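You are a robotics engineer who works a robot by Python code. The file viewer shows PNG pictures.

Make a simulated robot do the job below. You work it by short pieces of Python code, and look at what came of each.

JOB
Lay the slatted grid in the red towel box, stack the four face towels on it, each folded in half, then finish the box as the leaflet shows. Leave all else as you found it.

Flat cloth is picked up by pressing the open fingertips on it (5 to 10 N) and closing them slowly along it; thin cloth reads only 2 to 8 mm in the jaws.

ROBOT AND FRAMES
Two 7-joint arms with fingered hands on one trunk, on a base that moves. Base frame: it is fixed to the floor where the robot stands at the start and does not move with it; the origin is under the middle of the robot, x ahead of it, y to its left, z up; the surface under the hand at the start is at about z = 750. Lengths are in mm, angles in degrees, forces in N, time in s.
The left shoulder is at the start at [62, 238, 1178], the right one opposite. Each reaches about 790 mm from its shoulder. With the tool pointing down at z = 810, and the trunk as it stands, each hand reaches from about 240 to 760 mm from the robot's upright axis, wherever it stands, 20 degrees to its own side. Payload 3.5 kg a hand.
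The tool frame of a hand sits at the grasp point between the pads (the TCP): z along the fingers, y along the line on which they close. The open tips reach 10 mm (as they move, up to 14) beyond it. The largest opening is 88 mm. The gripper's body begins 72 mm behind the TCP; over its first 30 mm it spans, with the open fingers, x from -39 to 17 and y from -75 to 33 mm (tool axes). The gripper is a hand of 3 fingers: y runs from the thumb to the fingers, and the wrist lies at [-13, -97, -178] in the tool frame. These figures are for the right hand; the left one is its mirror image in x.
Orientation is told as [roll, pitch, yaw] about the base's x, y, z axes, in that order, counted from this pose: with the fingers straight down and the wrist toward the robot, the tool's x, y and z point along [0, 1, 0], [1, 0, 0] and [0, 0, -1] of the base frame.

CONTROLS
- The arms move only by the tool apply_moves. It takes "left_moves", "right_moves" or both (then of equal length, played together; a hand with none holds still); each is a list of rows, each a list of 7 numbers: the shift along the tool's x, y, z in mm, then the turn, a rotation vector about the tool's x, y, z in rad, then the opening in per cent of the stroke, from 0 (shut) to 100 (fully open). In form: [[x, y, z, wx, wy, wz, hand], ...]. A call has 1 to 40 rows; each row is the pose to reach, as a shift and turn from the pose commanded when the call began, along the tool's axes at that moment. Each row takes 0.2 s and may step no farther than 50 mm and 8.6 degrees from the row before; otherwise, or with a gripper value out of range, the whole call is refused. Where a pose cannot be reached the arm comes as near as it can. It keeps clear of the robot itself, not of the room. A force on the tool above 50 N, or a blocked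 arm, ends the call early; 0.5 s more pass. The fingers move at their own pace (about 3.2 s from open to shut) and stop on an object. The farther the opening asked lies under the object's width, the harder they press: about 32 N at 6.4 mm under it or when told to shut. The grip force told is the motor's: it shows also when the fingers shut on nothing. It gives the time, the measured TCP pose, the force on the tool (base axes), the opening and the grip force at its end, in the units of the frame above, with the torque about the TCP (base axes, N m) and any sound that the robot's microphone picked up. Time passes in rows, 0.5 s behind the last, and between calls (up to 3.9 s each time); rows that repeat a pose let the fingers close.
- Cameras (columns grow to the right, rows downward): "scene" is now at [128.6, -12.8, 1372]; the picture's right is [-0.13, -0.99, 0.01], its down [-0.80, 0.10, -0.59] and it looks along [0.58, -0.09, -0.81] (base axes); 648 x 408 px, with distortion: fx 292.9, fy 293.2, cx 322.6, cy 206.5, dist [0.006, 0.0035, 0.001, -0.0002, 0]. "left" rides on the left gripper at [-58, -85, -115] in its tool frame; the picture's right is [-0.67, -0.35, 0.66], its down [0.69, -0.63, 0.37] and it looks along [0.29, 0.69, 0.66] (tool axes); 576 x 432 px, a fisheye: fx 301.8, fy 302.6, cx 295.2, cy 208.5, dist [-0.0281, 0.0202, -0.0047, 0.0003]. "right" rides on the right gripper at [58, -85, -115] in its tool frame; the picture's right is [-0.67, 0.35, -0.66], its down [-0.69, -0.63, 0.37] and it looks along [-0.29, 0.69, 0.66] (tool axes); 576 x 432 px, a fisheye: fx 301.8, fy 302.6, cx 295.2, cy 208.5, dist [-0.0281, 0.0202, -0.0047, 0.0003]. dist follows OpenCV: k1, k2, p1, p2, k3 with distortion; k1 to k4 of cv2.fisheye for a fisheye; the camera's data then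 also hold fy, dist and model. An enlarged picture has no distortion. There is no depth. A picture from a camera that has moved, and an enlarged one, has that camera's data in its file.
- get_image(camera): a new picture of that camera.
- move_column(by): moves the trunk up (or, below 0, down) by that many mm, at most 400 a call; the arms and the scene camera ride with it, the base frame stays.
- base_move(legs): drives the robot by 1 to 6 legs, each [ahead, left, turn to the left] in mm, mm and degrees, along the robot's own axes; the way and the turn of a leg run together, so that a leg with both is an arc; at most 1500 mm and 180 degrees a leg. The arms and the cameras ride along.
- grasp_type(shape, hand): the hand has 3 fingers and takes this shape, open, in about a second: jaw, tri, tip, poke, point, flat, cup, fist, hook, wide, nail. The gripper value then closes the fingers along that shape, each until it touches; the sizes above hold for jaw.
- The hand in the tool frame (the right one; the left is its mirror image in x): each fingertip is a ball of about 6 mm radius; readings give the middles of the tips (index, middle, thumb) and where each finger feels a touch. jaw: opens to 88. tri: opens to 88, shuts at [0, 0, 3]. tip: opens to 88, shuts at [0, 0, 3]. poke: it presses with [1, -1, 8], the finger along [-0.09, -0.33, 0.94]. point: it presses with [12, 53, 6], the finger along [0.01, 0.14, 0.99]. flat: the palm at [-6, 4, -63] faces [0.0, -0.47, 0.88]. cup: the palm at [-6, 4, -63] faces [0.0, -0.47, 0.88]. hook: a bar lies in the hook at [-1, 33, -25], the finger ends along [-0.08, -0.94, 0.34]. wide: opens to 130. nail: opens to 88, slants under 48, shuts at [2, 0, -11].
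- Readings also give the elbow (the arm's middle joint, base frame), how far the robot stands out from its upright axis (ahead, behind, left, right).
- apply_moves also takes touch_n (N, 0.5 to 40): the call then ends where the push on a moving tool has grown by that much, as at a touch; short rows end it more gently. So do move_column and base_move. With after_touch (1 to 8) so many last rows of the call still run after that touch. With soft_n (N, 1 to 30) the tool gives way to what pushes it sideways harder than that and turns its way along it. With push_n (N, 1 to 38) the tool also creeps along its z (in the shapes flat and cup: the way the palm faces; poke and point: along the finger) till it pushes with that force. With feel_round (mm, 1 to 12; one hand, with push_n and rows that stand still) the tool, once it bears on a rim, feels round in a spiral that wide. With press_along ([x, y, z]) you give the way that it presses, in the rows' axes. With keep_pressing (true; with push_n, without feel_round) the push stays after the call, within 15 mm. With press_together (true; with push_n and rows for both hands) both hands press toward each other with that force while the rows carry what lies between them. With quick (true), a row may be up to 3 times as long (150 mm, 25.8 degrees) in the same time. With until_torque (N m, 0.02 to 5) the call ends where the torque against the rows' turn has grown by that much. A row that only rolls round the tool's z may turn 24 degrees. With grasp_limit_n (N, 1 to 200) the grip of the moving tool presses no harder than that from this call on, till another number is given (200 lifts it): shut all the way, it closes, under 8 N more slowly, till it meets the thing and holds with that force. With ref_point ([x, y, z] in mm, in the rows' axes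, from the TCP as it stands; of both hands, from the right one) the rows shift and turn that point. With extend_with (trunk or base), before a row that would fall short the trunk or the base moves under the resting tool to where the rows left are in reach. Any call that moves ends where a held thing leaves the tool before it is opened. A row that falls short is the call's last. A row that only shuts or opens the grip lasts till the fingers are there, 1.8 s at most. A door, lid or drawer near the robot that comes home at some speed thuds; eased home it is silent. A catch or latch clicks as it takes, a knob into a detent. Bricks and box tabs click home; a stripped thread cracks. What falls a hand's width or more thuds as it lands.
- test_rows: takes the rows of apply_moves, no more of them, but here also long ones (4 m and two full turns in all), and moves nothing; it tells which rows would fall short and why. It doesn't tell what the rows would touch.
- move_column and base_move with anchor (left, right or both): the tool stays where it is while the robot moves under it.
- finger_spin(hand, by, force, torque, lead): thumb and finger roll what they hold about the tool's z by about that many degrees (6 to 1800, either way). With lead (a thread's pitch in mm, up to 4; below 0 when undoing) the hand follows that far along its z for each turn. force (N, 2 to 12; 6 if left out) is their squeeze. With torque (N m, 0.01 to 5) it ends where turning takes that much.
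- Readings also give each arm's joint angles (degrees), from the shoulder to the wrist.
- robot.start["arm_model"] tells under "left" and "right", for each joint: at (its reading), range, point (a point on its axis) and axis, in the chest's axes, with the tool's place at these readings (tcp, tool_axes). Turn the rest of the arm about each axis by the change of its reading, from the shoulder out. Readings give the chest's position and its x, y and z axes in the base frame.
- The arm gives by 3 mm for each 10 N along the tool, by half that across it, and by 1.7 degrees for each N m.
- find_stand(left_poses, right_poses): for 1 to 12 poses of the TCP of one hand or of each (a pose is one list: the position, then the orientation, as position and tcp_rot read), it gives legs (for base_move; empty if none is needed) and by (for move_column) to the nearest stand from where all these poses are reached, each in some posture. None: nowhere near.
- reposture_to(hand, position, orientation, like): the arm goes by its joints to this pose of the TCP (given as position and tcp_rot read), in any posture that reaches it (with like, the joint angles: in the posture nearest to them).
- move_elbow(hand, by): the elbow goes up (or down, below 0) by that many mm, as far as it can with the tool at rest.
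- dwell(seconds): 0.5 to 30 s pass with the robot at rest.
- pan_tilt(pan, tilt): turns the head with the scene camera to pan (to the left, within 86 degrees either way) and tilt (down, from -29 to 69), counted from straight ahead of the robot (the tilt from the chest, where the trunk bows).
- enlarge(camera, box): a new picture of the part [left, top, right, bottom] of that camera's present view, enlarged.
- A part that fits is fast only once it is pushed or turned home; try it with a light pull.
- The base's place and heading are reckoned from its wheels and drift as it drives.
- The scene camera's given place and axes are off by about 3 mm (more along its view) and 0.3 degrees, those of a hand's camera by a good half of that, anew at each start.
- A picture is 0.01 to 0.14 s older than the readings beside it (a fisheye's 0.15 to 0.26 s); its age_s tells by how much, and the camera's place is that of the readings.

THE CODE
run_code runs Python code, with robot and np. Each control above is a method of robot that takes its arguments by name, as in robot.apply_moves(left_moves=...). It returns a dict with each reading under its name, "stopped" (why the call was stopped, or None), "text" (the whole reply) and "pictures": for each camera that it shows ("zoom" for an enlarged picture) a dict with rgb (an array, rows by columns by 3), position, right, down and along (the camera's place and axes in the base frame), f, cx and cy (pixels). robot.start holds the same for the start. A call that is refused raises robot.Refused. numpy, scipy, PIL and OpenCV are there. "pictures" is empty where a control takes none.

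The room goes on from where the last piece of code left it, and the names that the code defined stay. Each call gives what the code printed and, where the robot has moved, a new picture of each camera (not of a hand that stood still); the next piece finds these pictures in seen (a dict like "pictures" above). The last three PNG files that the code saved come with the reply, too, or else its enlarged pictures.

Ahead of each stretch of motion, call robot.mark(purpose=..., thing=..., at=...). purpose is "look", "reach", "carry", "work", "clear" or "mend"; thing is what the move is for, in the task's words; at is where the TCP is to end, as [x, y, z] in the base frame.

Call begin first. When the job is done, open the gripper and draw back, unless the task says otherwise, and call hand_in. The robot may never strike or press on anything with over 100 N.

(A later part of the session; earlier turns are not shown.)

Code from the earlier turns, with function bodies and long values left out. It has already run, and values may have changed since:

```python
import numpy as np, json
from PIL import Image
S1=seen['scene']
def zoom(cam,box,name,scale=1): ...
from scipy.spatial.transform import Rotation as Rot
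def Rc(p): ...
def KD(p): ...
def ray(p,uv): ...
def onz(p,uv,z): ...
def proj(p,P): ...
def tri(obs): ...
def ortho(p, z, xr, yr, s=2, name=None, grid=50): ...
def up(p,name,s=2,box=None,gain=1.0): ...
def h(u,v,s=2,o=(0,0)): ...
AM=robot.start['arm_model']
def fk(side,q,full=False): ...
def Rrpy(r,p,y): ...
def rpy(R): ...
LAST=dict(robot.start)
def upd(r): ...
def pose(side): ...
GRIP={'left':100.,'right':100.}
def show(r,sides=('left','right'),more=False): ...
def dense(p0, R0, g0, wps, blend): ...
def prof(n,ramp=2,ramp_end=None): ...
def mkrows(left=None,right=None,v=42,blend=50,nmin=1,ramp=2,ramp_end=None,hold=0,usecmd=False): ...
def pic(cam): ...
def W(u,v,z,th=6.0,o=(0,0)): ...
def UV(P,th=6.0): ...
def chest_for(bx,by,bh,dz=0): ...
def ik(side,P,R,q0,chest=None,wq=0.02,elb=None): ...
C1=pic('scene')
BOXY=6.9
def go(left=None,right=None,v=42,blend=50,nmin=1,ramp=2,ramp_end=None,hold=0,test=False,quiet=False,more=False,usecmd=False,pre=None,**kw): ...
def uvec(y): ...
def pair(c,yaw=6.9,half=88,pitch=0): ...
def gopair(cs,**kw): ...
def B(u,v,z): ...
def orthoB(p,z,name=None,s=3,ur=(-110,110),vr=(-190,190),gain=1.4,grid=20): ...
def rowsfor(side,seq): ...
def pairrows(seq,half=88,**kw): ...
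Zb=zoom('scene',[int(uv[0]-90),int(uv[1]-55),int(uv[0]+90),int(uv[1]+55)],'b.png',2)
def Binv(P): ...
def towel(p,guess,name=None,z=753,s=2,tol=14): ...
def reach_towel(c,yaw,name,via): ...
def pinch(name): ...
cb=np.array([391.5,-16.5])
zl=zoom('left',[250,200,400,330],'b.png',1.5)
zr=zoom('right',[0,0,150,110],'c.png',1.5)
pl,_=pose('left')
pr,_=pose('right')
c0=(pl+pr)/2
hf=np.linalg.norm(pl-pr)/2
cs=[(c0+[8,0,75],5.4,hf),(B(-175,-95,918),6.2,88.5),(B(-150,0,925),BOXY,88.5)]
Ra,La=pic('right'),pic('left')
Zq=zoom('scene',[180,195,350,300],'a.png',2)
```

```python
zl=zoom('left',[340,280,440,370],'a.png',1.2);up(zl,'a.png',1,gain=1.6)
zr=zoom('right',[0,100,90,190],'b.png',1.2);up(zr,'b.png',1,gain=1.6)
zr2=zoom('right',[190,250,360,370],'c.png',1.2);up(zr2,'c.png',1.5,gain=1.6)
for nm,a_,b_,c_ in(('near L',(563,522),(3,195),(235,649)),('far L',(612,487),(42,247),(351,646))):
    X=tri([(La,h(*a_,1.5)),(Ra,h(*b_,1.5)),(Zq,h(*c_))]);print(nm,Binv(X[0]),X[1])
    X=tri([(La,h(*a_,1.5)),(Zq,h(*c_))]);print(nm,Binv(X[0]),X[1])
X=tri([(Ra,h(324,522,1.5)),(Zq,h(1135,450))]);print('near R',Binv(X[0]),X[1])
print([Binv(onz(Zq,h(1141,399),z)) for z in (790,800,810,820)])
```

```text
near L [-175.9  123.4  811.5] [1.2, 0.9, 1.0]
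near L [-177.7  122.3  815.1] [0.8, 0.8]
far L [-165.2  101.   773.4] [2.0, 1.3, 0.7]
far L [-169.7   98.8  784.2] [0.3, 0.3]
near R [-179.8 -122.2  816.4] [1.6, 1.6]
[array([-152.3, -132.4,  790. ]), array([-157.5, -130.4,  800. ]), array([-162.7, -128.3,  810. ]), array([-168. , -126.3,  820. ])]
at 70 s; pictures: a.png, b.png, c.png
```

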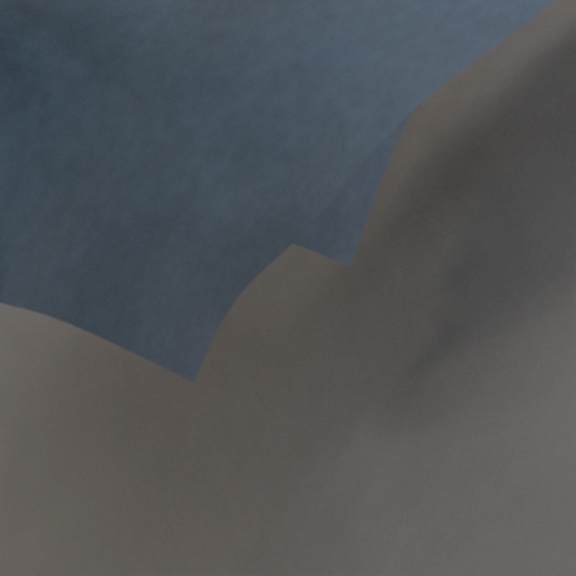

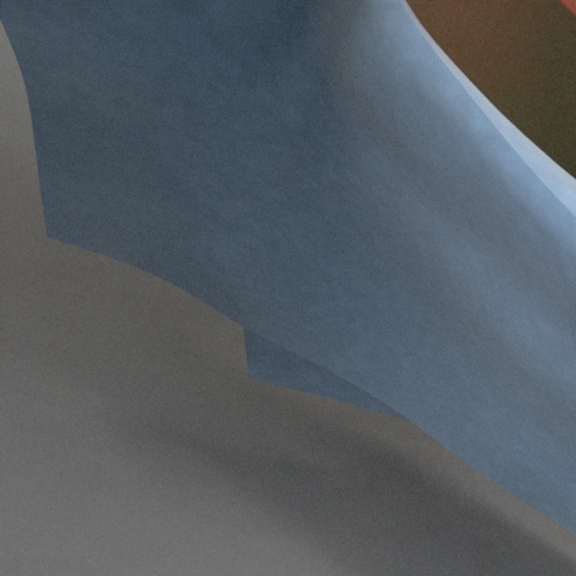

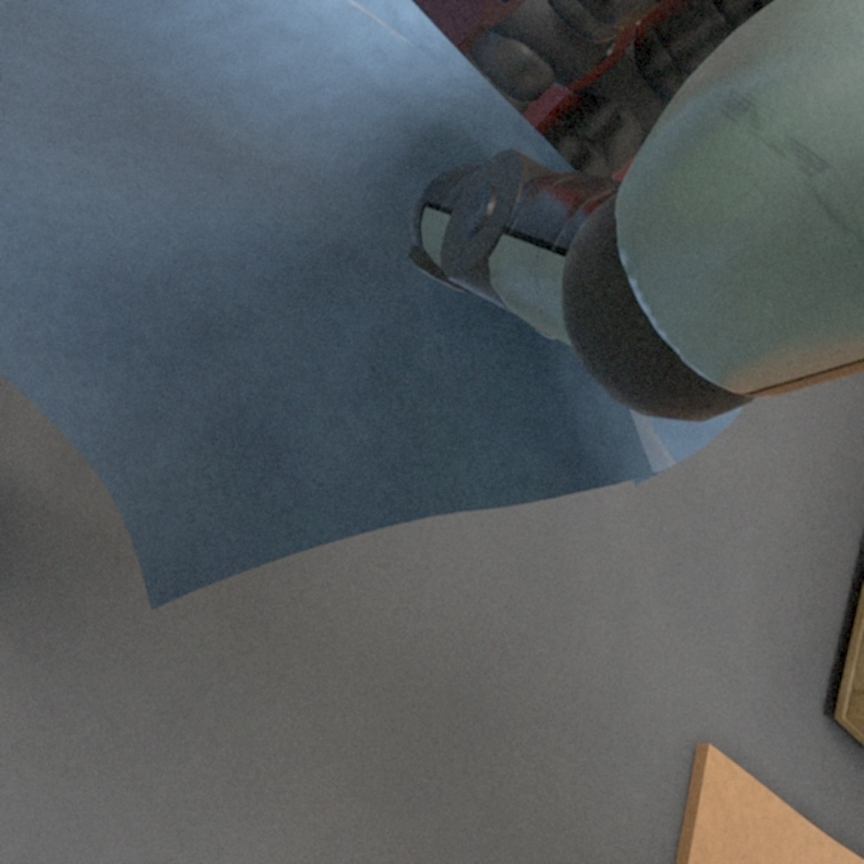

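```python
for nm,a_,b_,c_ in(('near L',(193,381),(48,237),(235,649)),('far L',(351,266),(249,378),(351,646))):
    X=tri([(zl,a_),(zr,b_),(Zq,h(*c_))]);print(nm,Binv(X[0]),X[1], np.linalg.norm(X[0]-pose('left')[0]))
X=tri([(zr2,h(152,608,1.5)),(Zq,h(1135,450))]);print('near R',Binv(X[0]),X[1],np.linalg.norm(X[0]-pose('right')[0]))
print(Binv(pose('left')[0]),Binv(pose('right')[0]))
zl2=zoom('left',[250,200,400,330],'a.png',1.5);up(zl2,'a.png',1.5,gain=1.5)
zr3=zoom('right',[0,0,150,110],'b.png',1.5);up(zr3,'b.png',1.5,gain=1.5)
zl3=zoom('left',[440,0,576,120],'c.png',1.5);up(zl3,'c.png',1.5,gain=1.5)
```

```text
near L [-177.8  122.4  813.6] [1.4, 0.9, 0.6] 116.75215507641818
far L [-169.1   99.2  781. ] [1.5, 0.9, 0.7] 142.22538511041043
near R [-180.6 -121.8  817.8] [1.4, 1.4] 113.02608156008662
[-149.7   87.5  921.4] [-150.4  -87.7  921.2]
at 70 s; pictures: a.png, b.png, c.png
```

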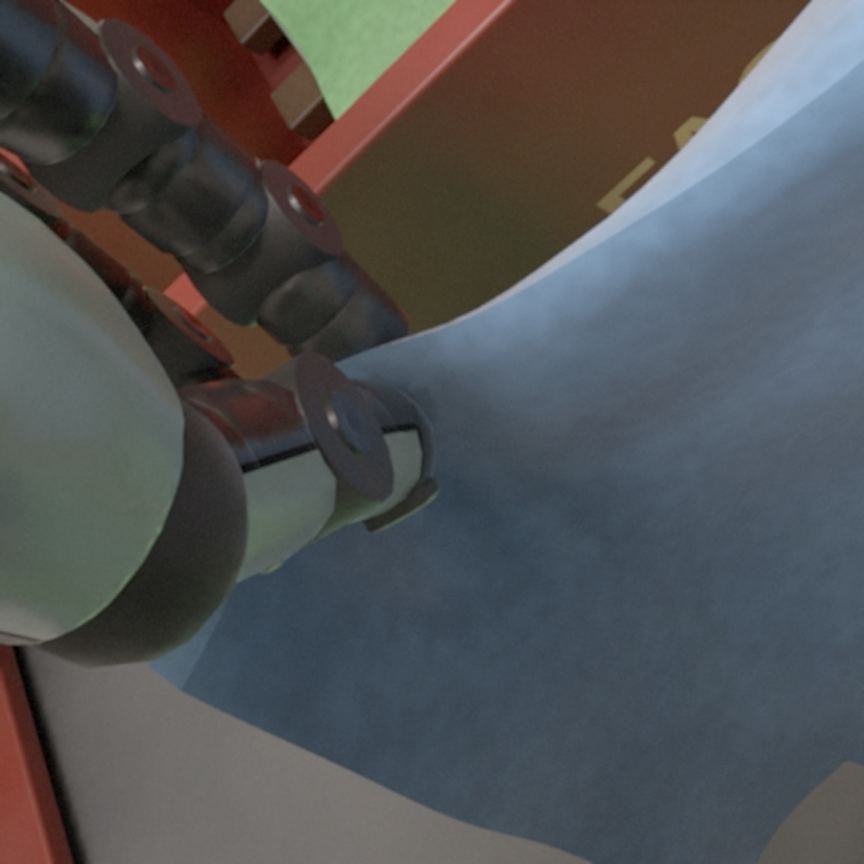

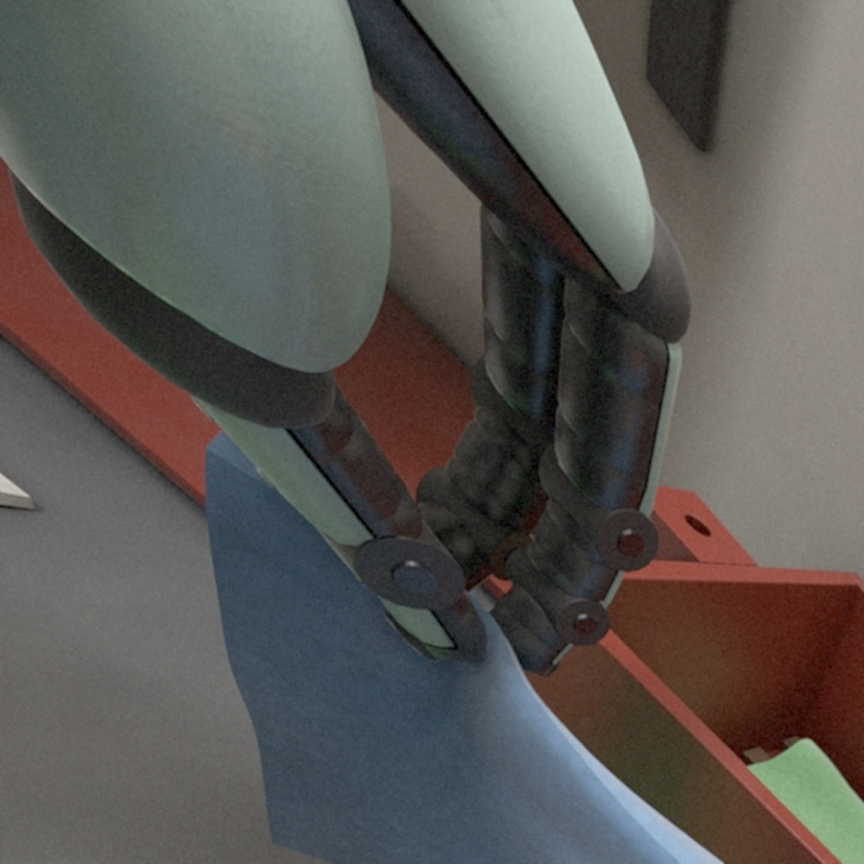

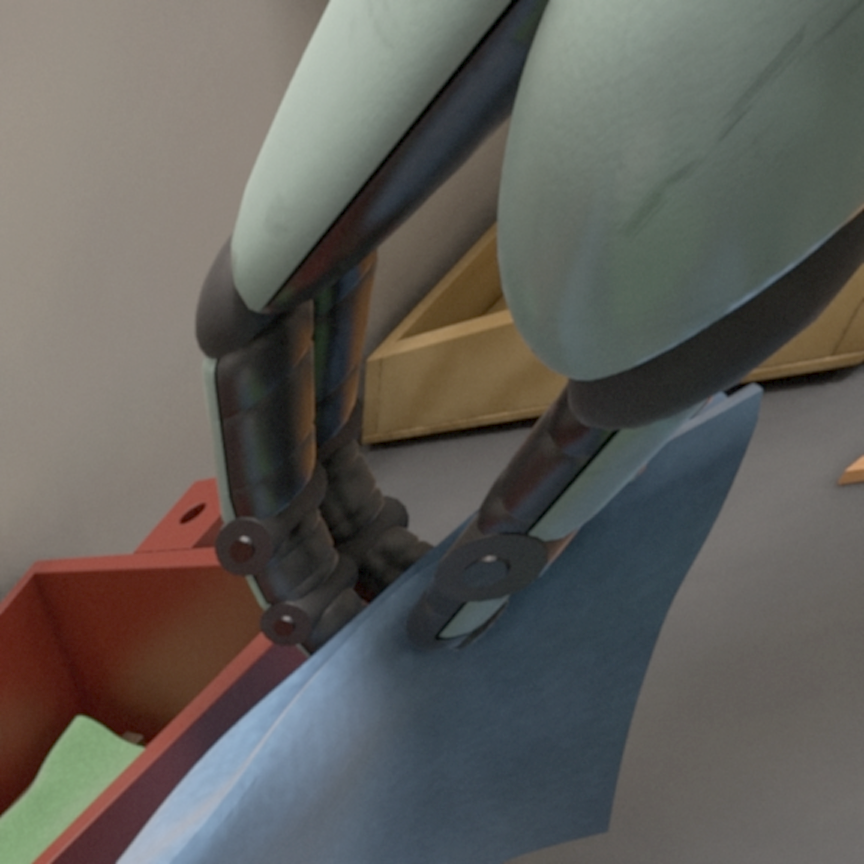

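```python
cs=[(B(-53,0,918),BOXY,88,0),(B(8,0,834),BOXY,88,-4),(B(43,0,807),BOXY,88,-12)]
gopair(cs,v=22,blend=35,test=True)
r=gopair(cs,v=22,blend=35,more=True,hold=2)
Ra,La=pic('right'),pic('left')
Image.fromarray(np.vstack([orthoB(Ra,792,s=2.5),orthoB(La,792,s=2.5)])).save('a.png')
up(La,'b.png',2,gain=1.5)
```

```text
13 rows: every row is in reach
left fingertips at the last pose, as now bent (base frame): [[654.0, 245.0, 806.0], [648.0, 261.0, 806.0], [642.0, 248.0, 806.0]]
right fingertips at the last pose, as now bent (base frame): [[677.0, 81.0, 806.0], [678.0, 66.0, 806.0], [661.0, 73.0, 805.0]]
t 73.4 stopped: None
  left [645.0, 248.5, 807.4] [0.0, -12.0, 6.9] F [0.8, -0.5, 0.2] M [0.22, 0.06, -0.01] open 0.0 gf 32.3 elb [285.0, 422.0, 987.0]
    q [52.0, 23.1, -50.0, 74.8, 26.6, -70.5, 81.0] tips [[-5.0, 8.0, 3.6], [11.5, 3.6, 1.7], [-1.8, -4.0, 1.2]]
  right [666.1, 75.3, 807.2] [0.1, -11.8, 7.3] F [-0.1, -0.4, -1.3] M [0.02, -0.05, 0.28] open 5.2 gf 31.5 elb [364.0, -183.0, 1003.0]
    q [54.6, 27.2, -55.7, 75.7, 29.7, -68.3, 84.1] tips [[4.7, 12.2, 3.9], [-13.7, 10.9, 2.6], [-0.6, -3.6, 0.3]]
  > left joints allow a turn about the tool's z of: [50.0, -80.0]
  > right joints allow a turn about the tool's z of: [80.0, -40.0]
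at 73 s; pictures: scene, right, left, a.png, b.png
```

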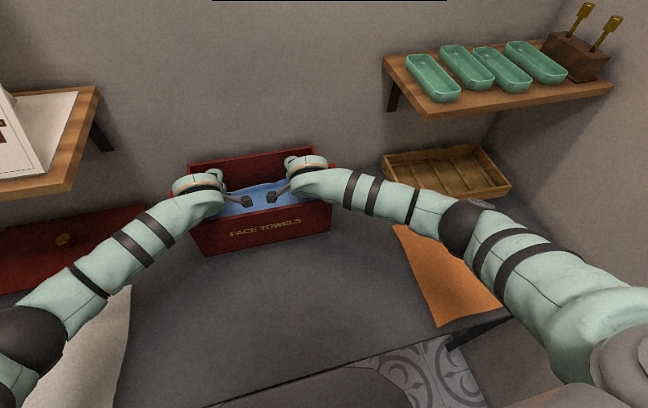

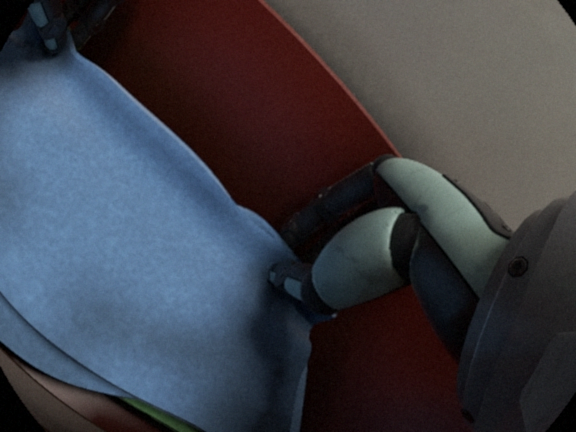

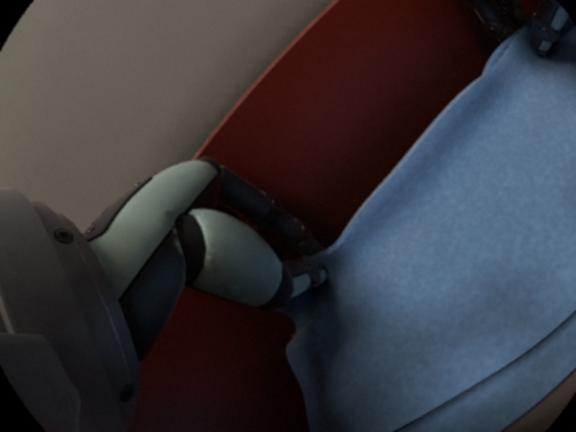

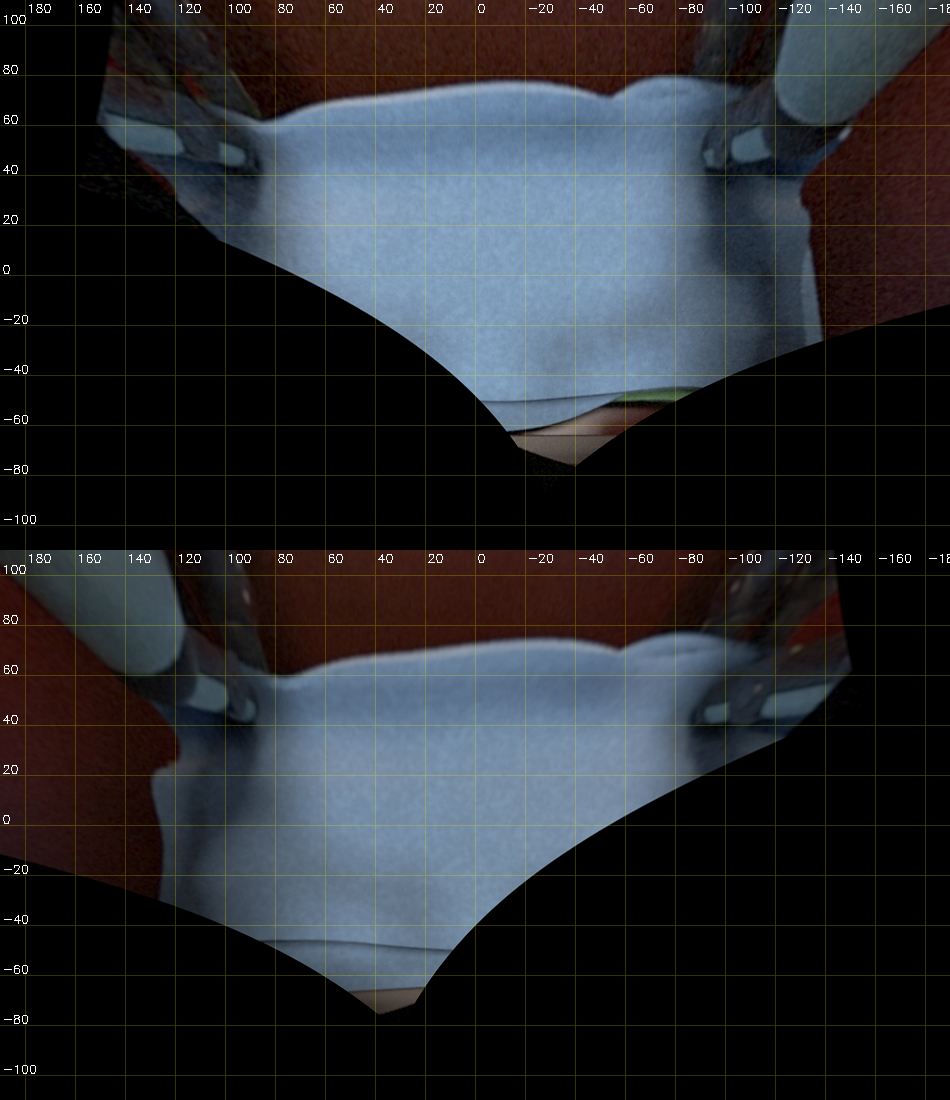

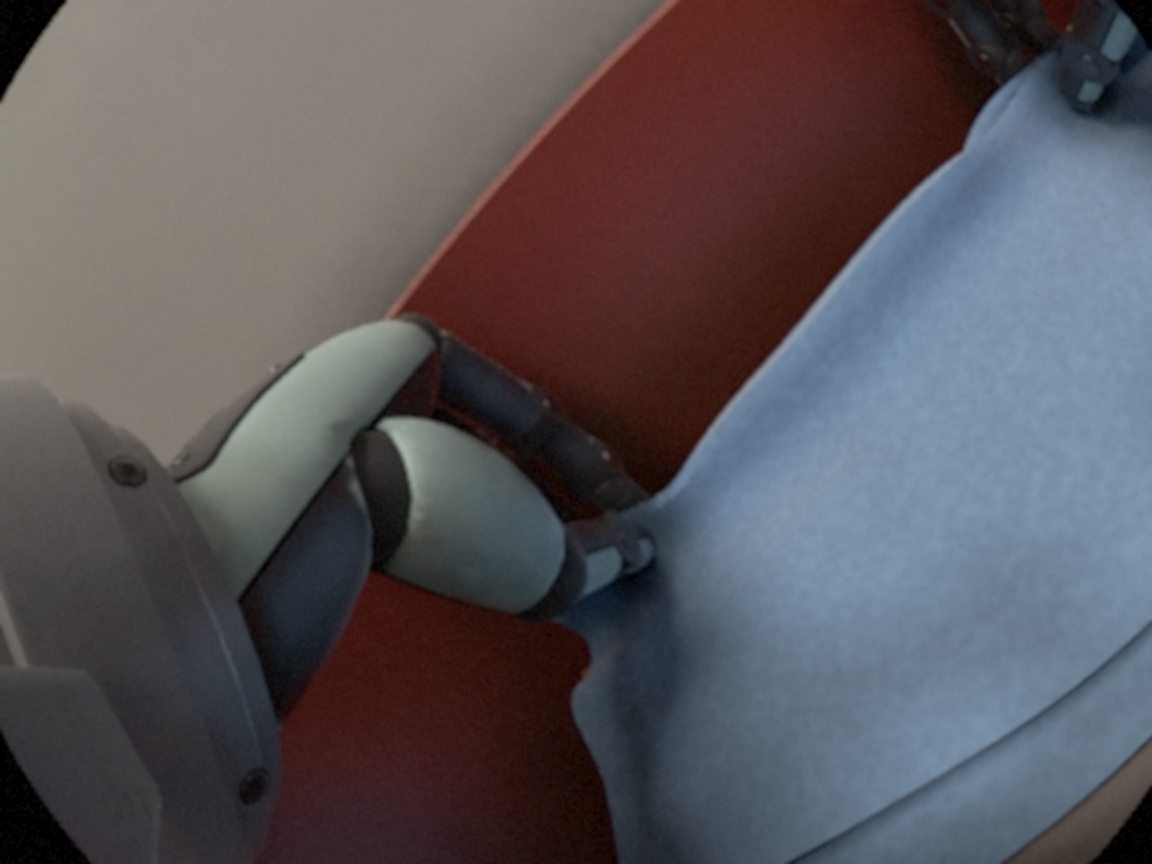

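```python
robot.mark(purpose='work',thing='blue face towel',at=list(B(22,88,805)))
r=go(left=[(B(22,88,805),Rrpy(0,-12,BOXY))],right=[(B(37,-88,806),Rrpy(0,-12,BOXY))],v=6,ramp=1,more=True)
Ra,La=pic('right'),pic('left')
Image.fromarray(np.vstack([orthoB(Ra,792,s=2.5),orthoB(La,792,s=2.5)])).save('a.png')
```

```text
t 74.8 stopped: None
  left [625.2, 247.6, 805.4] [0.0, -12.0, 6.9] F [3.0, -1.8, 0.6] M [0.38, 0.09, 0.14] open 0.0 gf 32.1 elb [272.0, 431.0, 977.0]
    q [48.8, 24.2, -49.5, 80.5, 25.7, -73.9, 82.8] tips [[-5.0, 8.0, 3.6], [11.5, 3.6, 1.7], [-1.8, -4.0, 1.2]]
  right [660.8, 73.5, 805.7] [0.0, -12.2, 6.8] F [1.0, 2.1, -1.1] M [0.05, 0.1, -0.06] open 5.0 gf 32.3 elb [361.0, -186.0, 999.0]
    q [53.5, 27.4, -55.5, 77.3, 28.7, -69.6, 85.4] tips [[4.7, 12.2, 3.9], [-13.7, 10.9, 2.6], [-0.6, -3.6, 0.3]]
  > left joints allow a turn about the tool's z of: [50.0, -90.0]
  > right joints allow a turn about the tool's z of: [80.0, -40.0]
at 75 s; pictures: scene, right, left, a.png
```

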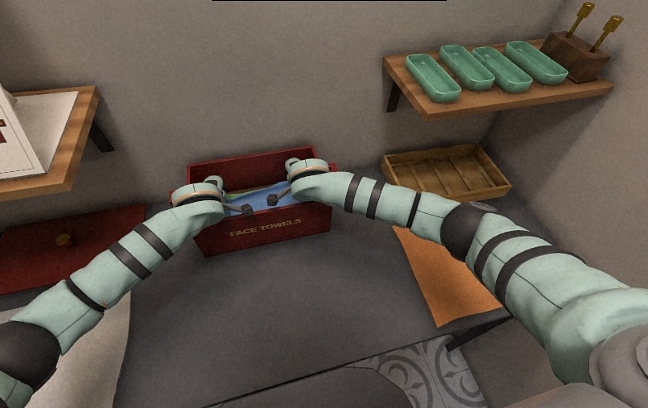

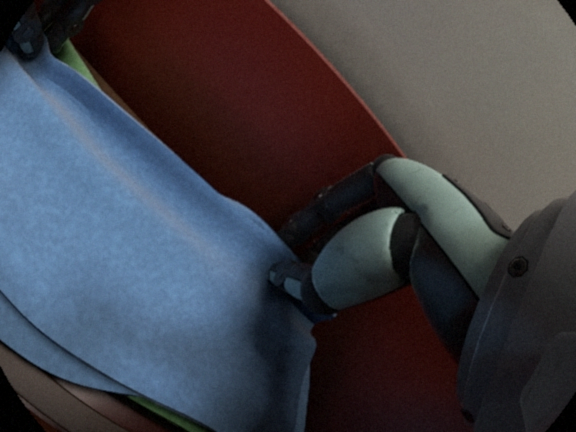

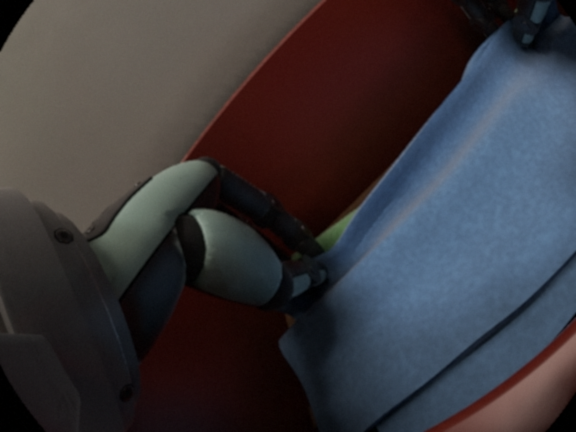

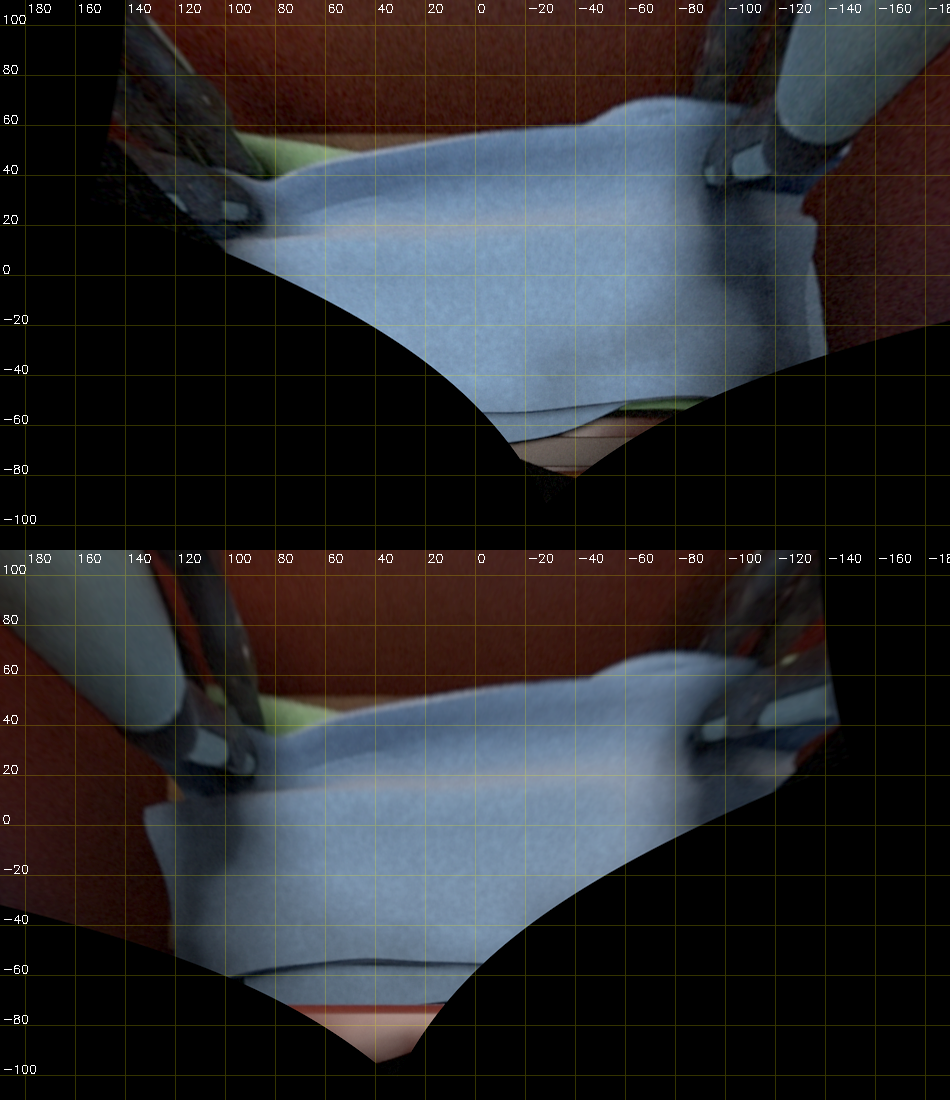

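```python
R12=Rrpy(0,-12,BOXY)
Ls=[(B(28,88,806),R12,0),(B(34,88,807),R12,0),(B(37,88,807),R12,0)]
Rs=[(B(37,-88,806),R12,0)]*3
tail=[(37,807,-12,7),(37,807,-12,14),(36,808,-12,21),(36,812,-12,24),(36,822,-12,24),(35,840,-11,24),(33,864,-8,24),(30,887,-5,24),(27,901,-3,24),(26,905,-2,24),(26,905,-2,24)]
for u,z,pt,g in tail:
    x,y=pair(B(u,0,z),BOXY,88,pt);Ls.append(x+(g,));Rs.append(y+(g,))
robot.mark(purpose='clear',thing='blue face towel',at=list(B(26,-88,905)))
r=upd(robot.apply_moves(left_moves=rowsfor('left',Ls),right_moves=rowsfor('right',Rs)));GRIP.update(left=24,right=24);show(r)
def boxlook(z=794):
    global Ra,La,Zb
    Ra,La=pic('right'),pic('left')
    Image.fromarray(np.vstack([orthoB(Ra,z,s=2.5),orthoB(La,z,s=2.5)])).save('a.png')
    uv=proj(pic('scene'),B(0,0,860));Zb=zoom('scene',[int(uv[0]-90),int(uv[1]-55),int(uv[0]+90),int(uv[1]+55)],'b.png',2);up(Zb,'b.png',2,gain=1.4)
boxlook()
```

```text
t 78.4 stopped: None
  left [628.7, 247.2, 904.3] [-0.3, -2.0, 6.9] F [-0.1, -0.6, -1.3] M [0.17, -0.11, -0.21] open 21.2 gf 0.1 elb [306.0, 429.0, 1019.0]
  right [650.1, 73.1, 904.6] [0.2, -2.3, 6.9] F [0.9, 3.2, -2.1] M [-0.3, 0.05, -0.15] open 20.4 gf 0.1 elb [389.0, -192.0, 1046.0]
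  > left joints allow a turn about the tool's z of: [100.0, -90.0]
  > right joints allow a turn about the tool's z of: [90.0, -100.0]
at 78 s; pictures: scene, right, left, a.png, b.png
```

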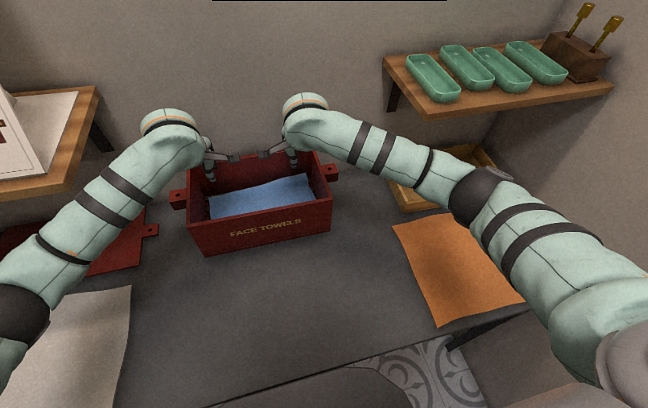

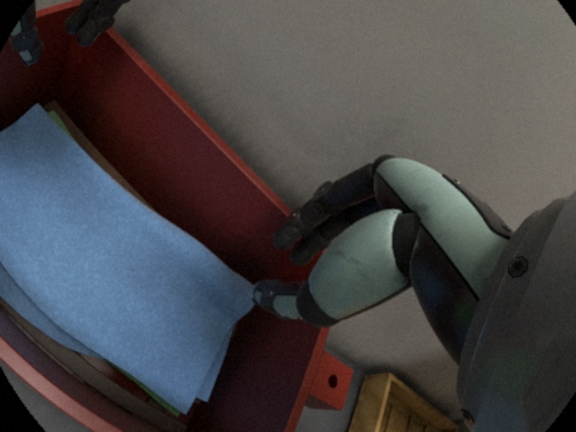

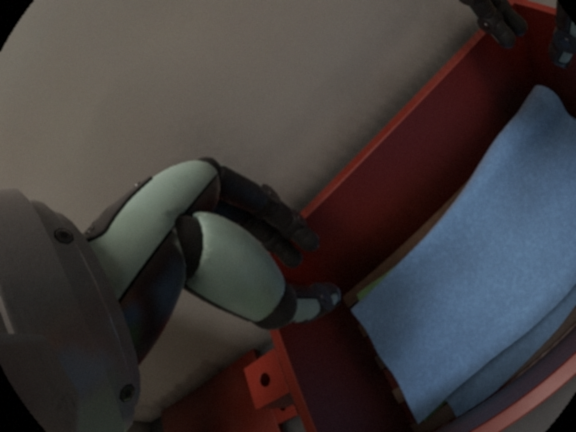

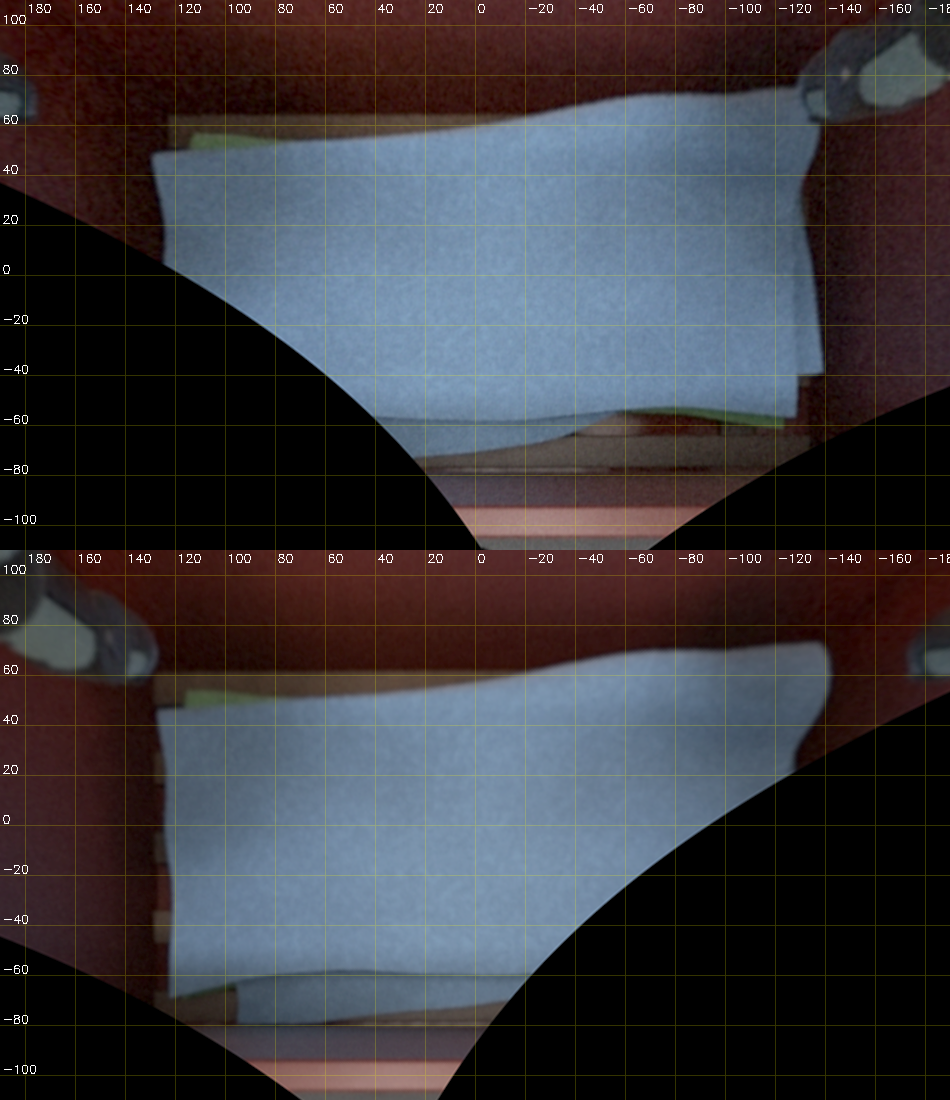

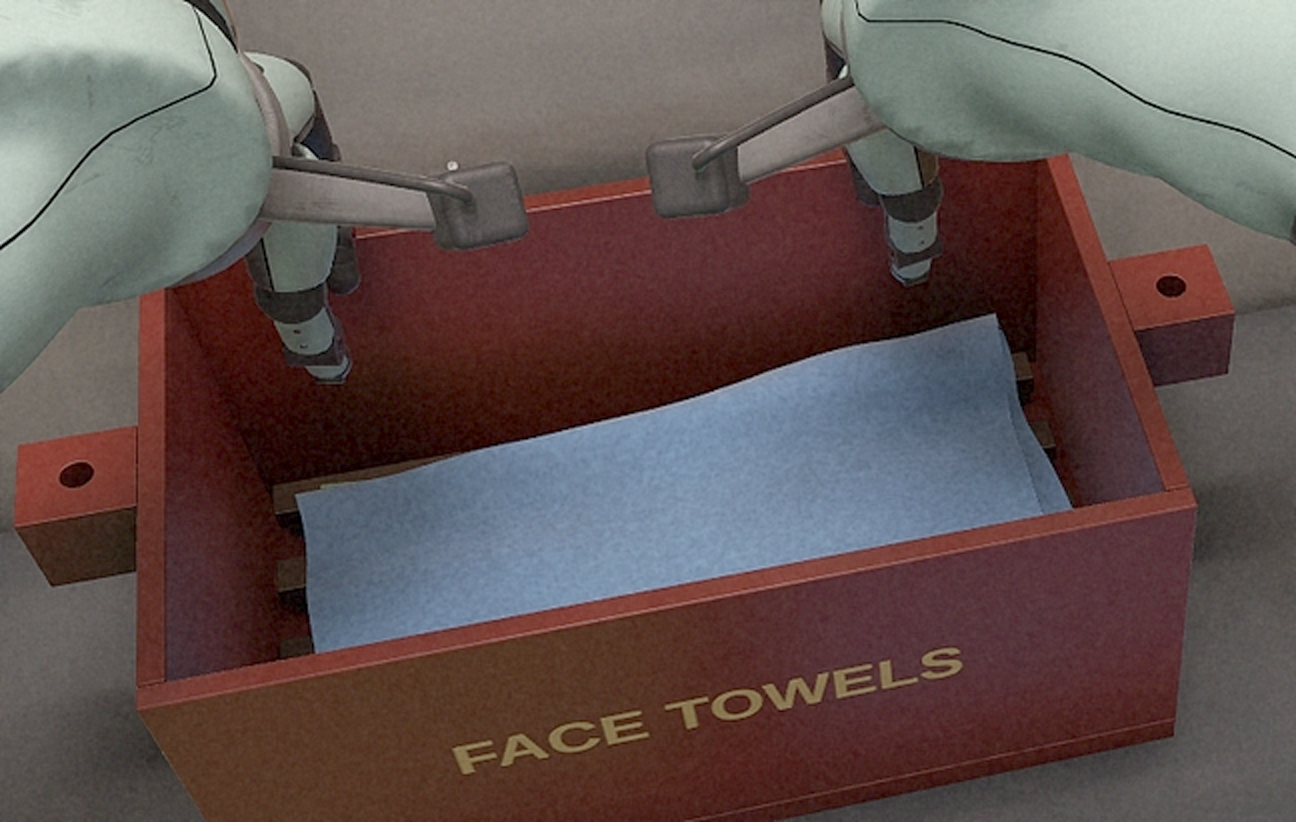

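```python
cs_,cen,XY=towel(S1,(323,558),'a.png',tol=6)
Zq=zoom('scene',[380,195,560,340],'b.png',1)
cs_,cen,XY=towel(C1,(425,-297),None)
def P6(pr): return list(pr[0])+list(rpy(pr[1]))
for nm,c in(('white',[325,559]),('orange',[427,-297])):
    ps=[pair(np.r_[c,761],5.5),pair(B(40,0,815),BOXY,88,-10),pair(B(-53,0,918),BOXY)]
    print(nm,robot.find_stand(left_poses=[P6(p[0]) for p in ps],right_poses=[P6(p[1]) for p in ps])['text'])
    print(nm,'only',robot.find_stand(left_poses=[P6(p[0]) for p in ps[:1]],right_poses=[P6(p[1]) for p in ps[:1]])['text'])
print(LAST['stands out'],LAST['robot x, y, heading'])
```

```text
corners [[434.0, 687.5], [457.5, 440.5], [269.0, 447.0], [183.5, 667.5]] mean [336.  560.6] centroid [331.5 558.4] yaw 13.1 1.8 size 240.0 219.6
corners [[529.5, -161.5], [526.0, -354.5], [311.5, -426.5], [289.5, -184.5]] mean [ 414.1 -281.8] centroid [ 414.6 -275.7] yaw 2.4 11.8 size 217.7 232.2
white legs: [[-75.0, 150.0, 0.0]]
by: -200.0
white only legs: [[0.0, 225.0, 0.0]]
by: 0.0
orange legs: [[-75.0, -150.0, 0.0]]
by: -200.0
orange only legs: [[0.0, -225.0, 0.0]]
by: 0.0
[660.0, 260.0, 380.0, 400.0] [35.8, 90.1, 6.8]
at 78 s; pictures: scene, a.png, b.png
```

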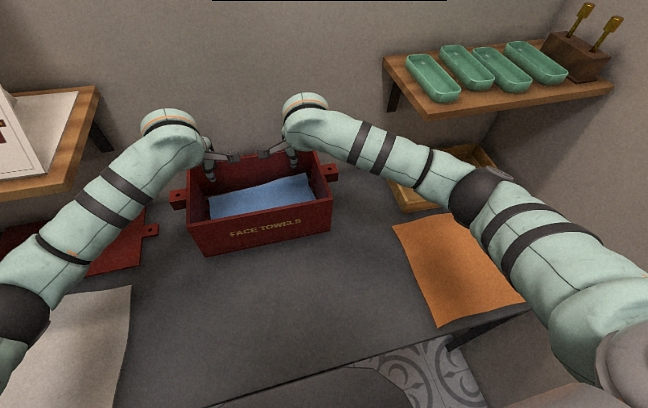

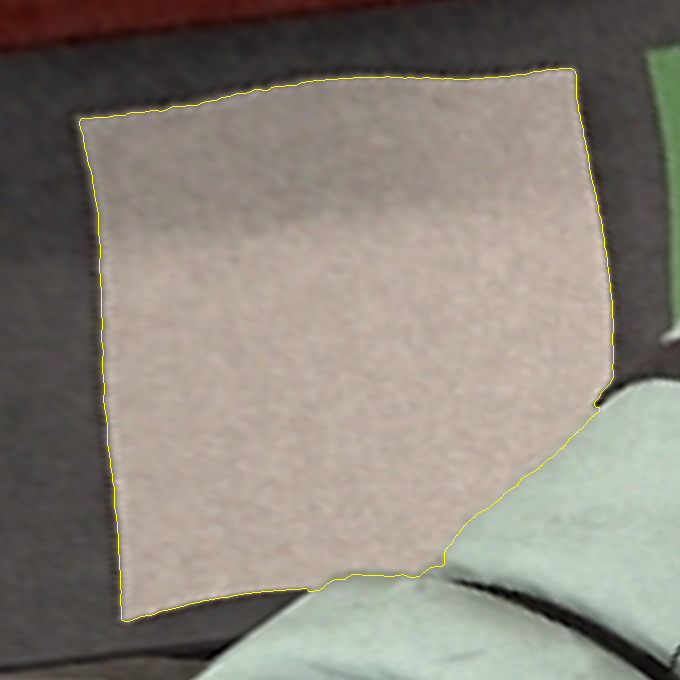

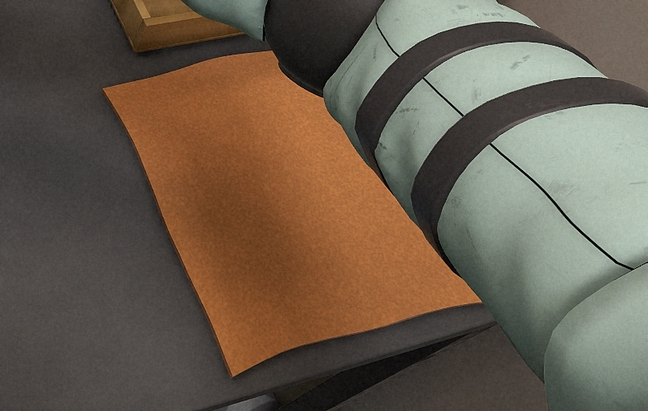

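```python
def virt(cs,du,dv,dpsi=0):
    # poses as they would be relative to the robot after a base move (du,dv,dpsi)
    bx,by,bh=LAST['robot x, y, heading'];a,l=uvec(bh);o=np.array([bx,by,0]);o2=o+du*a+dv*l
    Rz=Rot.from_euler('z',-dpsi,degrees=True).as_matrix()
    return [(o+Rz@(np.array(c[0])-o2),c[1]-dpsi)+tuple(c[2:]) for c in cs]
cw=np.array([324.5,557])
def lay(zf): return [(B(-150,0,925),BOXY,88,0),(B(-53,0,918),BOXY,88,0),(B(8,0,zf+27),BOXY,88,-4),(B(38,0,zf),BOXY,88,-10)]
for du,dv,dp in[(0,130,0),(0,160,0),(0,190,0),(-20,160,0),(0,130,6),(0,220,0)]:
    print('----',du,dv,dp)
    cs=virt([(np.r_[cw+[90,-100],905],6,88,0),(np.r_[cw,815],5.3,88,0),(np.r_[cw,761],5.3,88,0),(np.r_[cw+[8,0],835],5.3,88,0),(np.r_[cw+[90,-100],915],6,88,0)]+lay(815),du,dv,dp)
    rows,_=mkrows([pair(*c)[0] for c in cs],[pair(*c)[1] for c in cs],v=48,blend=3,ramp=0)
    print(len(rows['left_moves']),robot.test_rows(**rows)['text'].split('left fingertips')[0])
```

```text
---- 0 130 0
27 every row is in reach

---- 0 160 0
26 every row is in reach

---- 0 190 0
26 every row is in reach

---- -20 160 0
26 every row is in reach

---- 0 130 6
26 every row is in reach

---- 0 220 0
26 left hand would fall short: row 26 (row 26: the arm would meet the robot's body; short by 19.0 mm and 2.0 degrees; the last pose is in reach with the trunk moved by -150.0 mm; with extend_with the robot looks for a place from which the rows are in reach)
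at 78 s; pictures: scene
```

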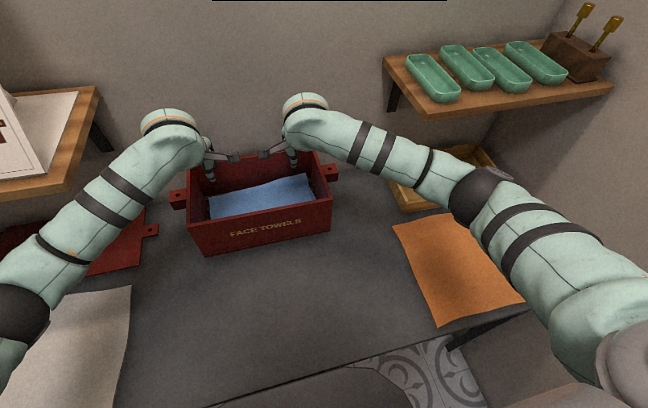

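```python
def simpath(side,q,p0,R0,wps,chest=None,w=None,k=0,qr=None):
    cp,ch=chest if chest else (np.array(LAST['chest position']),np.array(LAST['chest axes']).T)
    out,s=dense(p0,R0,0,wps,30);n=int(s[-1]/8)+1;q=np.array(q,float);E=[]
    w=np.ones(7) if w is None else np.array(w,float);rg=np.array(AM[side]['range'])
    for t in np.linspace(0,s[-1],n+1):
        X=np.array([np.interp(t,s,out[:,i]) for i in range(6)]);P=ch.T@(X[:3]-cp);R=ch.T@R0@Rot.from_rotvec(X[3:]).as_matrix()
        for it in range(2):
            p,r=fk(side,q);e=np.r_[P-p,Rot.from_matrix(R@r.T).as_rotvec()*300];J=np.zeros((6,7))
            for i in range(7):
                d=q.copy();d[i]+=0.01;p2,r2=fk(side,d);J[:,i]=np.r_[p2-p,Rot.from_matrix(r2@r.T).as_rotvec()*300]/0.01
            Wi=np.diag(1/w);Jp=Wi@J.T@np.linalg.inv(J@Wi@J.T+1e-3*np.eye(6));q=q+Jp@e
            if k and it==0: q=q+(np.eye(7)-Jp@J)@(k*((rg.mean(1) if qr is None else qr)-q))
        E.append(fk(side,q,True)[2][3]@ch.T+cp)
    return q,np.array(E)
qR=[62.0,31.1,-47.9,85.0,56.9,-92.0,82.5];qL=[56.8,23.5,-37.3,84.4,50.5,-98.0,77.8]
cs=[(B(-160,-95,905),6,88,0),(np.r_[cb,815],5.4,88,0),(np.r_[cb,767],5.4,88,0)]
for k in(0,0.005,0.02):
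    q,E=simpath('right',qR,*pose('right'),[pair(*c)[1] for c in cs],k=k);print(k,q,E[-1],'real [13.8 61.9 -51.2 131.1 27.3 -80.9 98.5] 193 -384 1011')
    q,E=simpath('left',qL,*pose('left'),[pair(*c)[0] for c in cs],k=k);print(k,q,E[-1],'real [41.9 10.2 -74.2 103.1 38.7 -118.6 124.7] 236 360 927')
for du,dv,dp in[(0,110,0),(0,90,0),(0,100,5),(0,80,8)]:
    print('----',du,dv,dp)
    cs=virt([(np.r_[cw+[90,-100],905],6,88,0),(np.r_[cw,815],5.3,88,0),(np.r_[cw,761],5.3,88,0),(np.r_[cw+[8,0],835],5.3,88,0),(np.r_[cw+[90,-100],915],6,88,0)]+lay(815),du,dv,dp)
    rows,_=mkrows([pair(*c)[0] for c in cs],[pair(*c)[1] for c in cs],v=48,blend=3,ramp=0)
    print(len(rows['left_moves']),robot.test_rows(**rows)['text'].split('left fingertips')[0])
```

```text
0 [ 13.2  61.7 -50.5 130.6  27.1 -80.1  97.6] [ 192.1 -381.7 1011.3] real [13.8 61.9 -51.2 131.1 27.3 -80.9 98.5] 193 -384 1011
0 [  36.7    7.6  -70.   102.    33.3 -117.8  117.9] [215.  351.2 911.8] real [41.9 10.2 -74.2 103.1 38.7 -118.6 124.7] 236 360 927
0.005 [  9.7  59.2 -46.1 130.4  27.4 -80.4  93.6] [ 178.1 -378.   999.6] real [13.8 61.9 -51.2 131.1 27.3 -80.9 98.5] 193 -384 1011
0.005 [  29.4    4.4  -64.2  101.8   25.1 -115.5  108.2] [181.6 337.7 894.5] real [41.9 10.2 -74.2 103.1 38.7 -118.6 124.7] 236 360 927
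0.02 [  2.6  52.4 -36.7 130.1  28.  -81.4  83.8] [ 145.3 -363.4  972. ] real [13.8 61.9 -51.2 131.1 27.3 -80.9 98.5] 193 -384 1011
0.02 [  12.2   -6.6  -51.5  101.1    3.4 -104.3   82.5] [101.  283.8 876.1] real [41.9 10.2 -74.2 103.1 38.7 -118.6 124.7] 236 360 927
---- 0 110 0
27 right hand would fall short: row 10, 11, 12 (row 10: the arm would meet the robot's body; short by 36.0 mm and 0.0 degrees; another posture of the arm reaches the last pose; with extend_with the robot looks for a place from which the rows are in reach)

---- 0 90 0
27 right hand would fall short: row 9, 10, 11, 12 (row 9: the arm would meet the robot's body; short by 12.0 mm and 0.0 degrees; another posture of the arm reaches the last pose; with extend_with the robot looks for a place from which the rows are in reach)

---- 0 100 5
27 right hand would fall short: row 10, 11 (row 10: the arm would meet the robot's body; short by 35.0 mm and 0.0 degrees; another posture of the arm reaches the last pose; with extend_with the robot looks for a place from which the rows are in reach)

---- 0 80 8
26 right hand would fall short: row 9, 10, 11 (row 9: the arm would meet the robot's body; short by 11.0 mm and 0.0 degrees; another posture of the arm reaches the last pose; with extend_with the robot looks for a place from which the rows are in reach)
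at 78 s; pictures: scene
```

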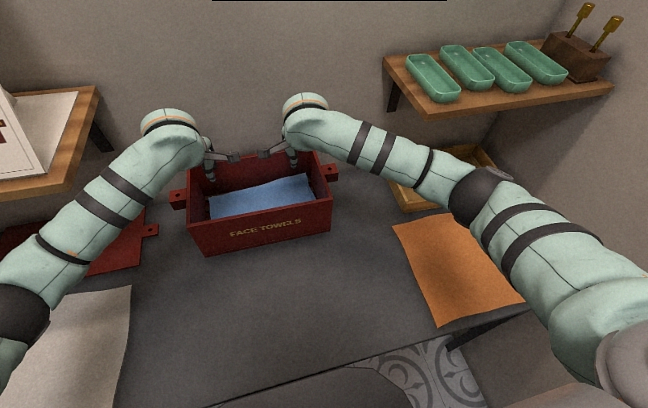

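```python
def predict(cs,du=0,dv=0,dp=0,sides=('left','right')):
    vs=virt(cs,du,dv,dp);bx,by,bh=LAST['robot x, y, heading'];a,l=uvec(bh);o=np.array([bx,by,0]);o2=o+du*a+dv*l
    Rz=Rot.from_euler('z',dp,degrees=True).as_matrix()
    for i,s in enumerate(('left','right')):
        if s not in sides: continue
        q,E=simpath(s,LAST[s+'_joint angles'],*pose(s),[pair(*c)[i] for c in vs]);E=UV((E-o)@Rz.T+o2,6.3)
        print(s,'q end',q,'elbow v range',E[:,1].min().round(),E[:,1].max().round(),'z min',E[:,2].min().round(),'at extreme',E[np.argmax(abs(E[:,1]))])
for dv in(135,150):
    predict([(B(-150,dv+60,905),6,88,0),(np.r_[cw+[60,-60],880],6,88,0),(np.r_[cw,815],5.3,88,0),(np.r_[cw,761],5.3,88,0),(np.r_[cw+[8,0],835],5.3,88,0),(np.r_[cw+[90,-100],915],6,88,0)]+lay(815),0,dv)
up(S1,'a.png',4,box=[0,80,280,340],gain=1.4)
print(UV([onz(S1,(134,287),750),onz(S1,(246,190),750),onz(S1,(190,238),750)],6.3))
```

```text
left q end [ 68.8   5.4 -64.9  52.   33.3 -70.6  93.3] elbow v range 409.0 745.0 z min 970.0 at extreme [  58.7  745.  1054.7]
right q end [ 41.4  37.6 -36.2  81.9  36.6 -62.7  60.6] elbow v range -239.0 134.0 z min 982.0 at extreme [ 236.7 -238.6 1024.2]
left q end [ 70.6   2.4 -65.8  47.6  33.6 -69.2  93.5] elbow v range 407.0 758.0 z min 970.0 at extreme [  65.5  758.4 1049.7]
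right q end [ 40.3  38.7 -34.6  81.7  37.6 -61.5  58.1] elbow v range -233.0 133.0 z min 982.0 at extreme [ 226.2 -233.  1029.8]
[[236.5 759.1 750. ]
 [707.  785.6 750. ]
 [434.5 772.1 750. ]]
at 78 s; pictures: a.png
```

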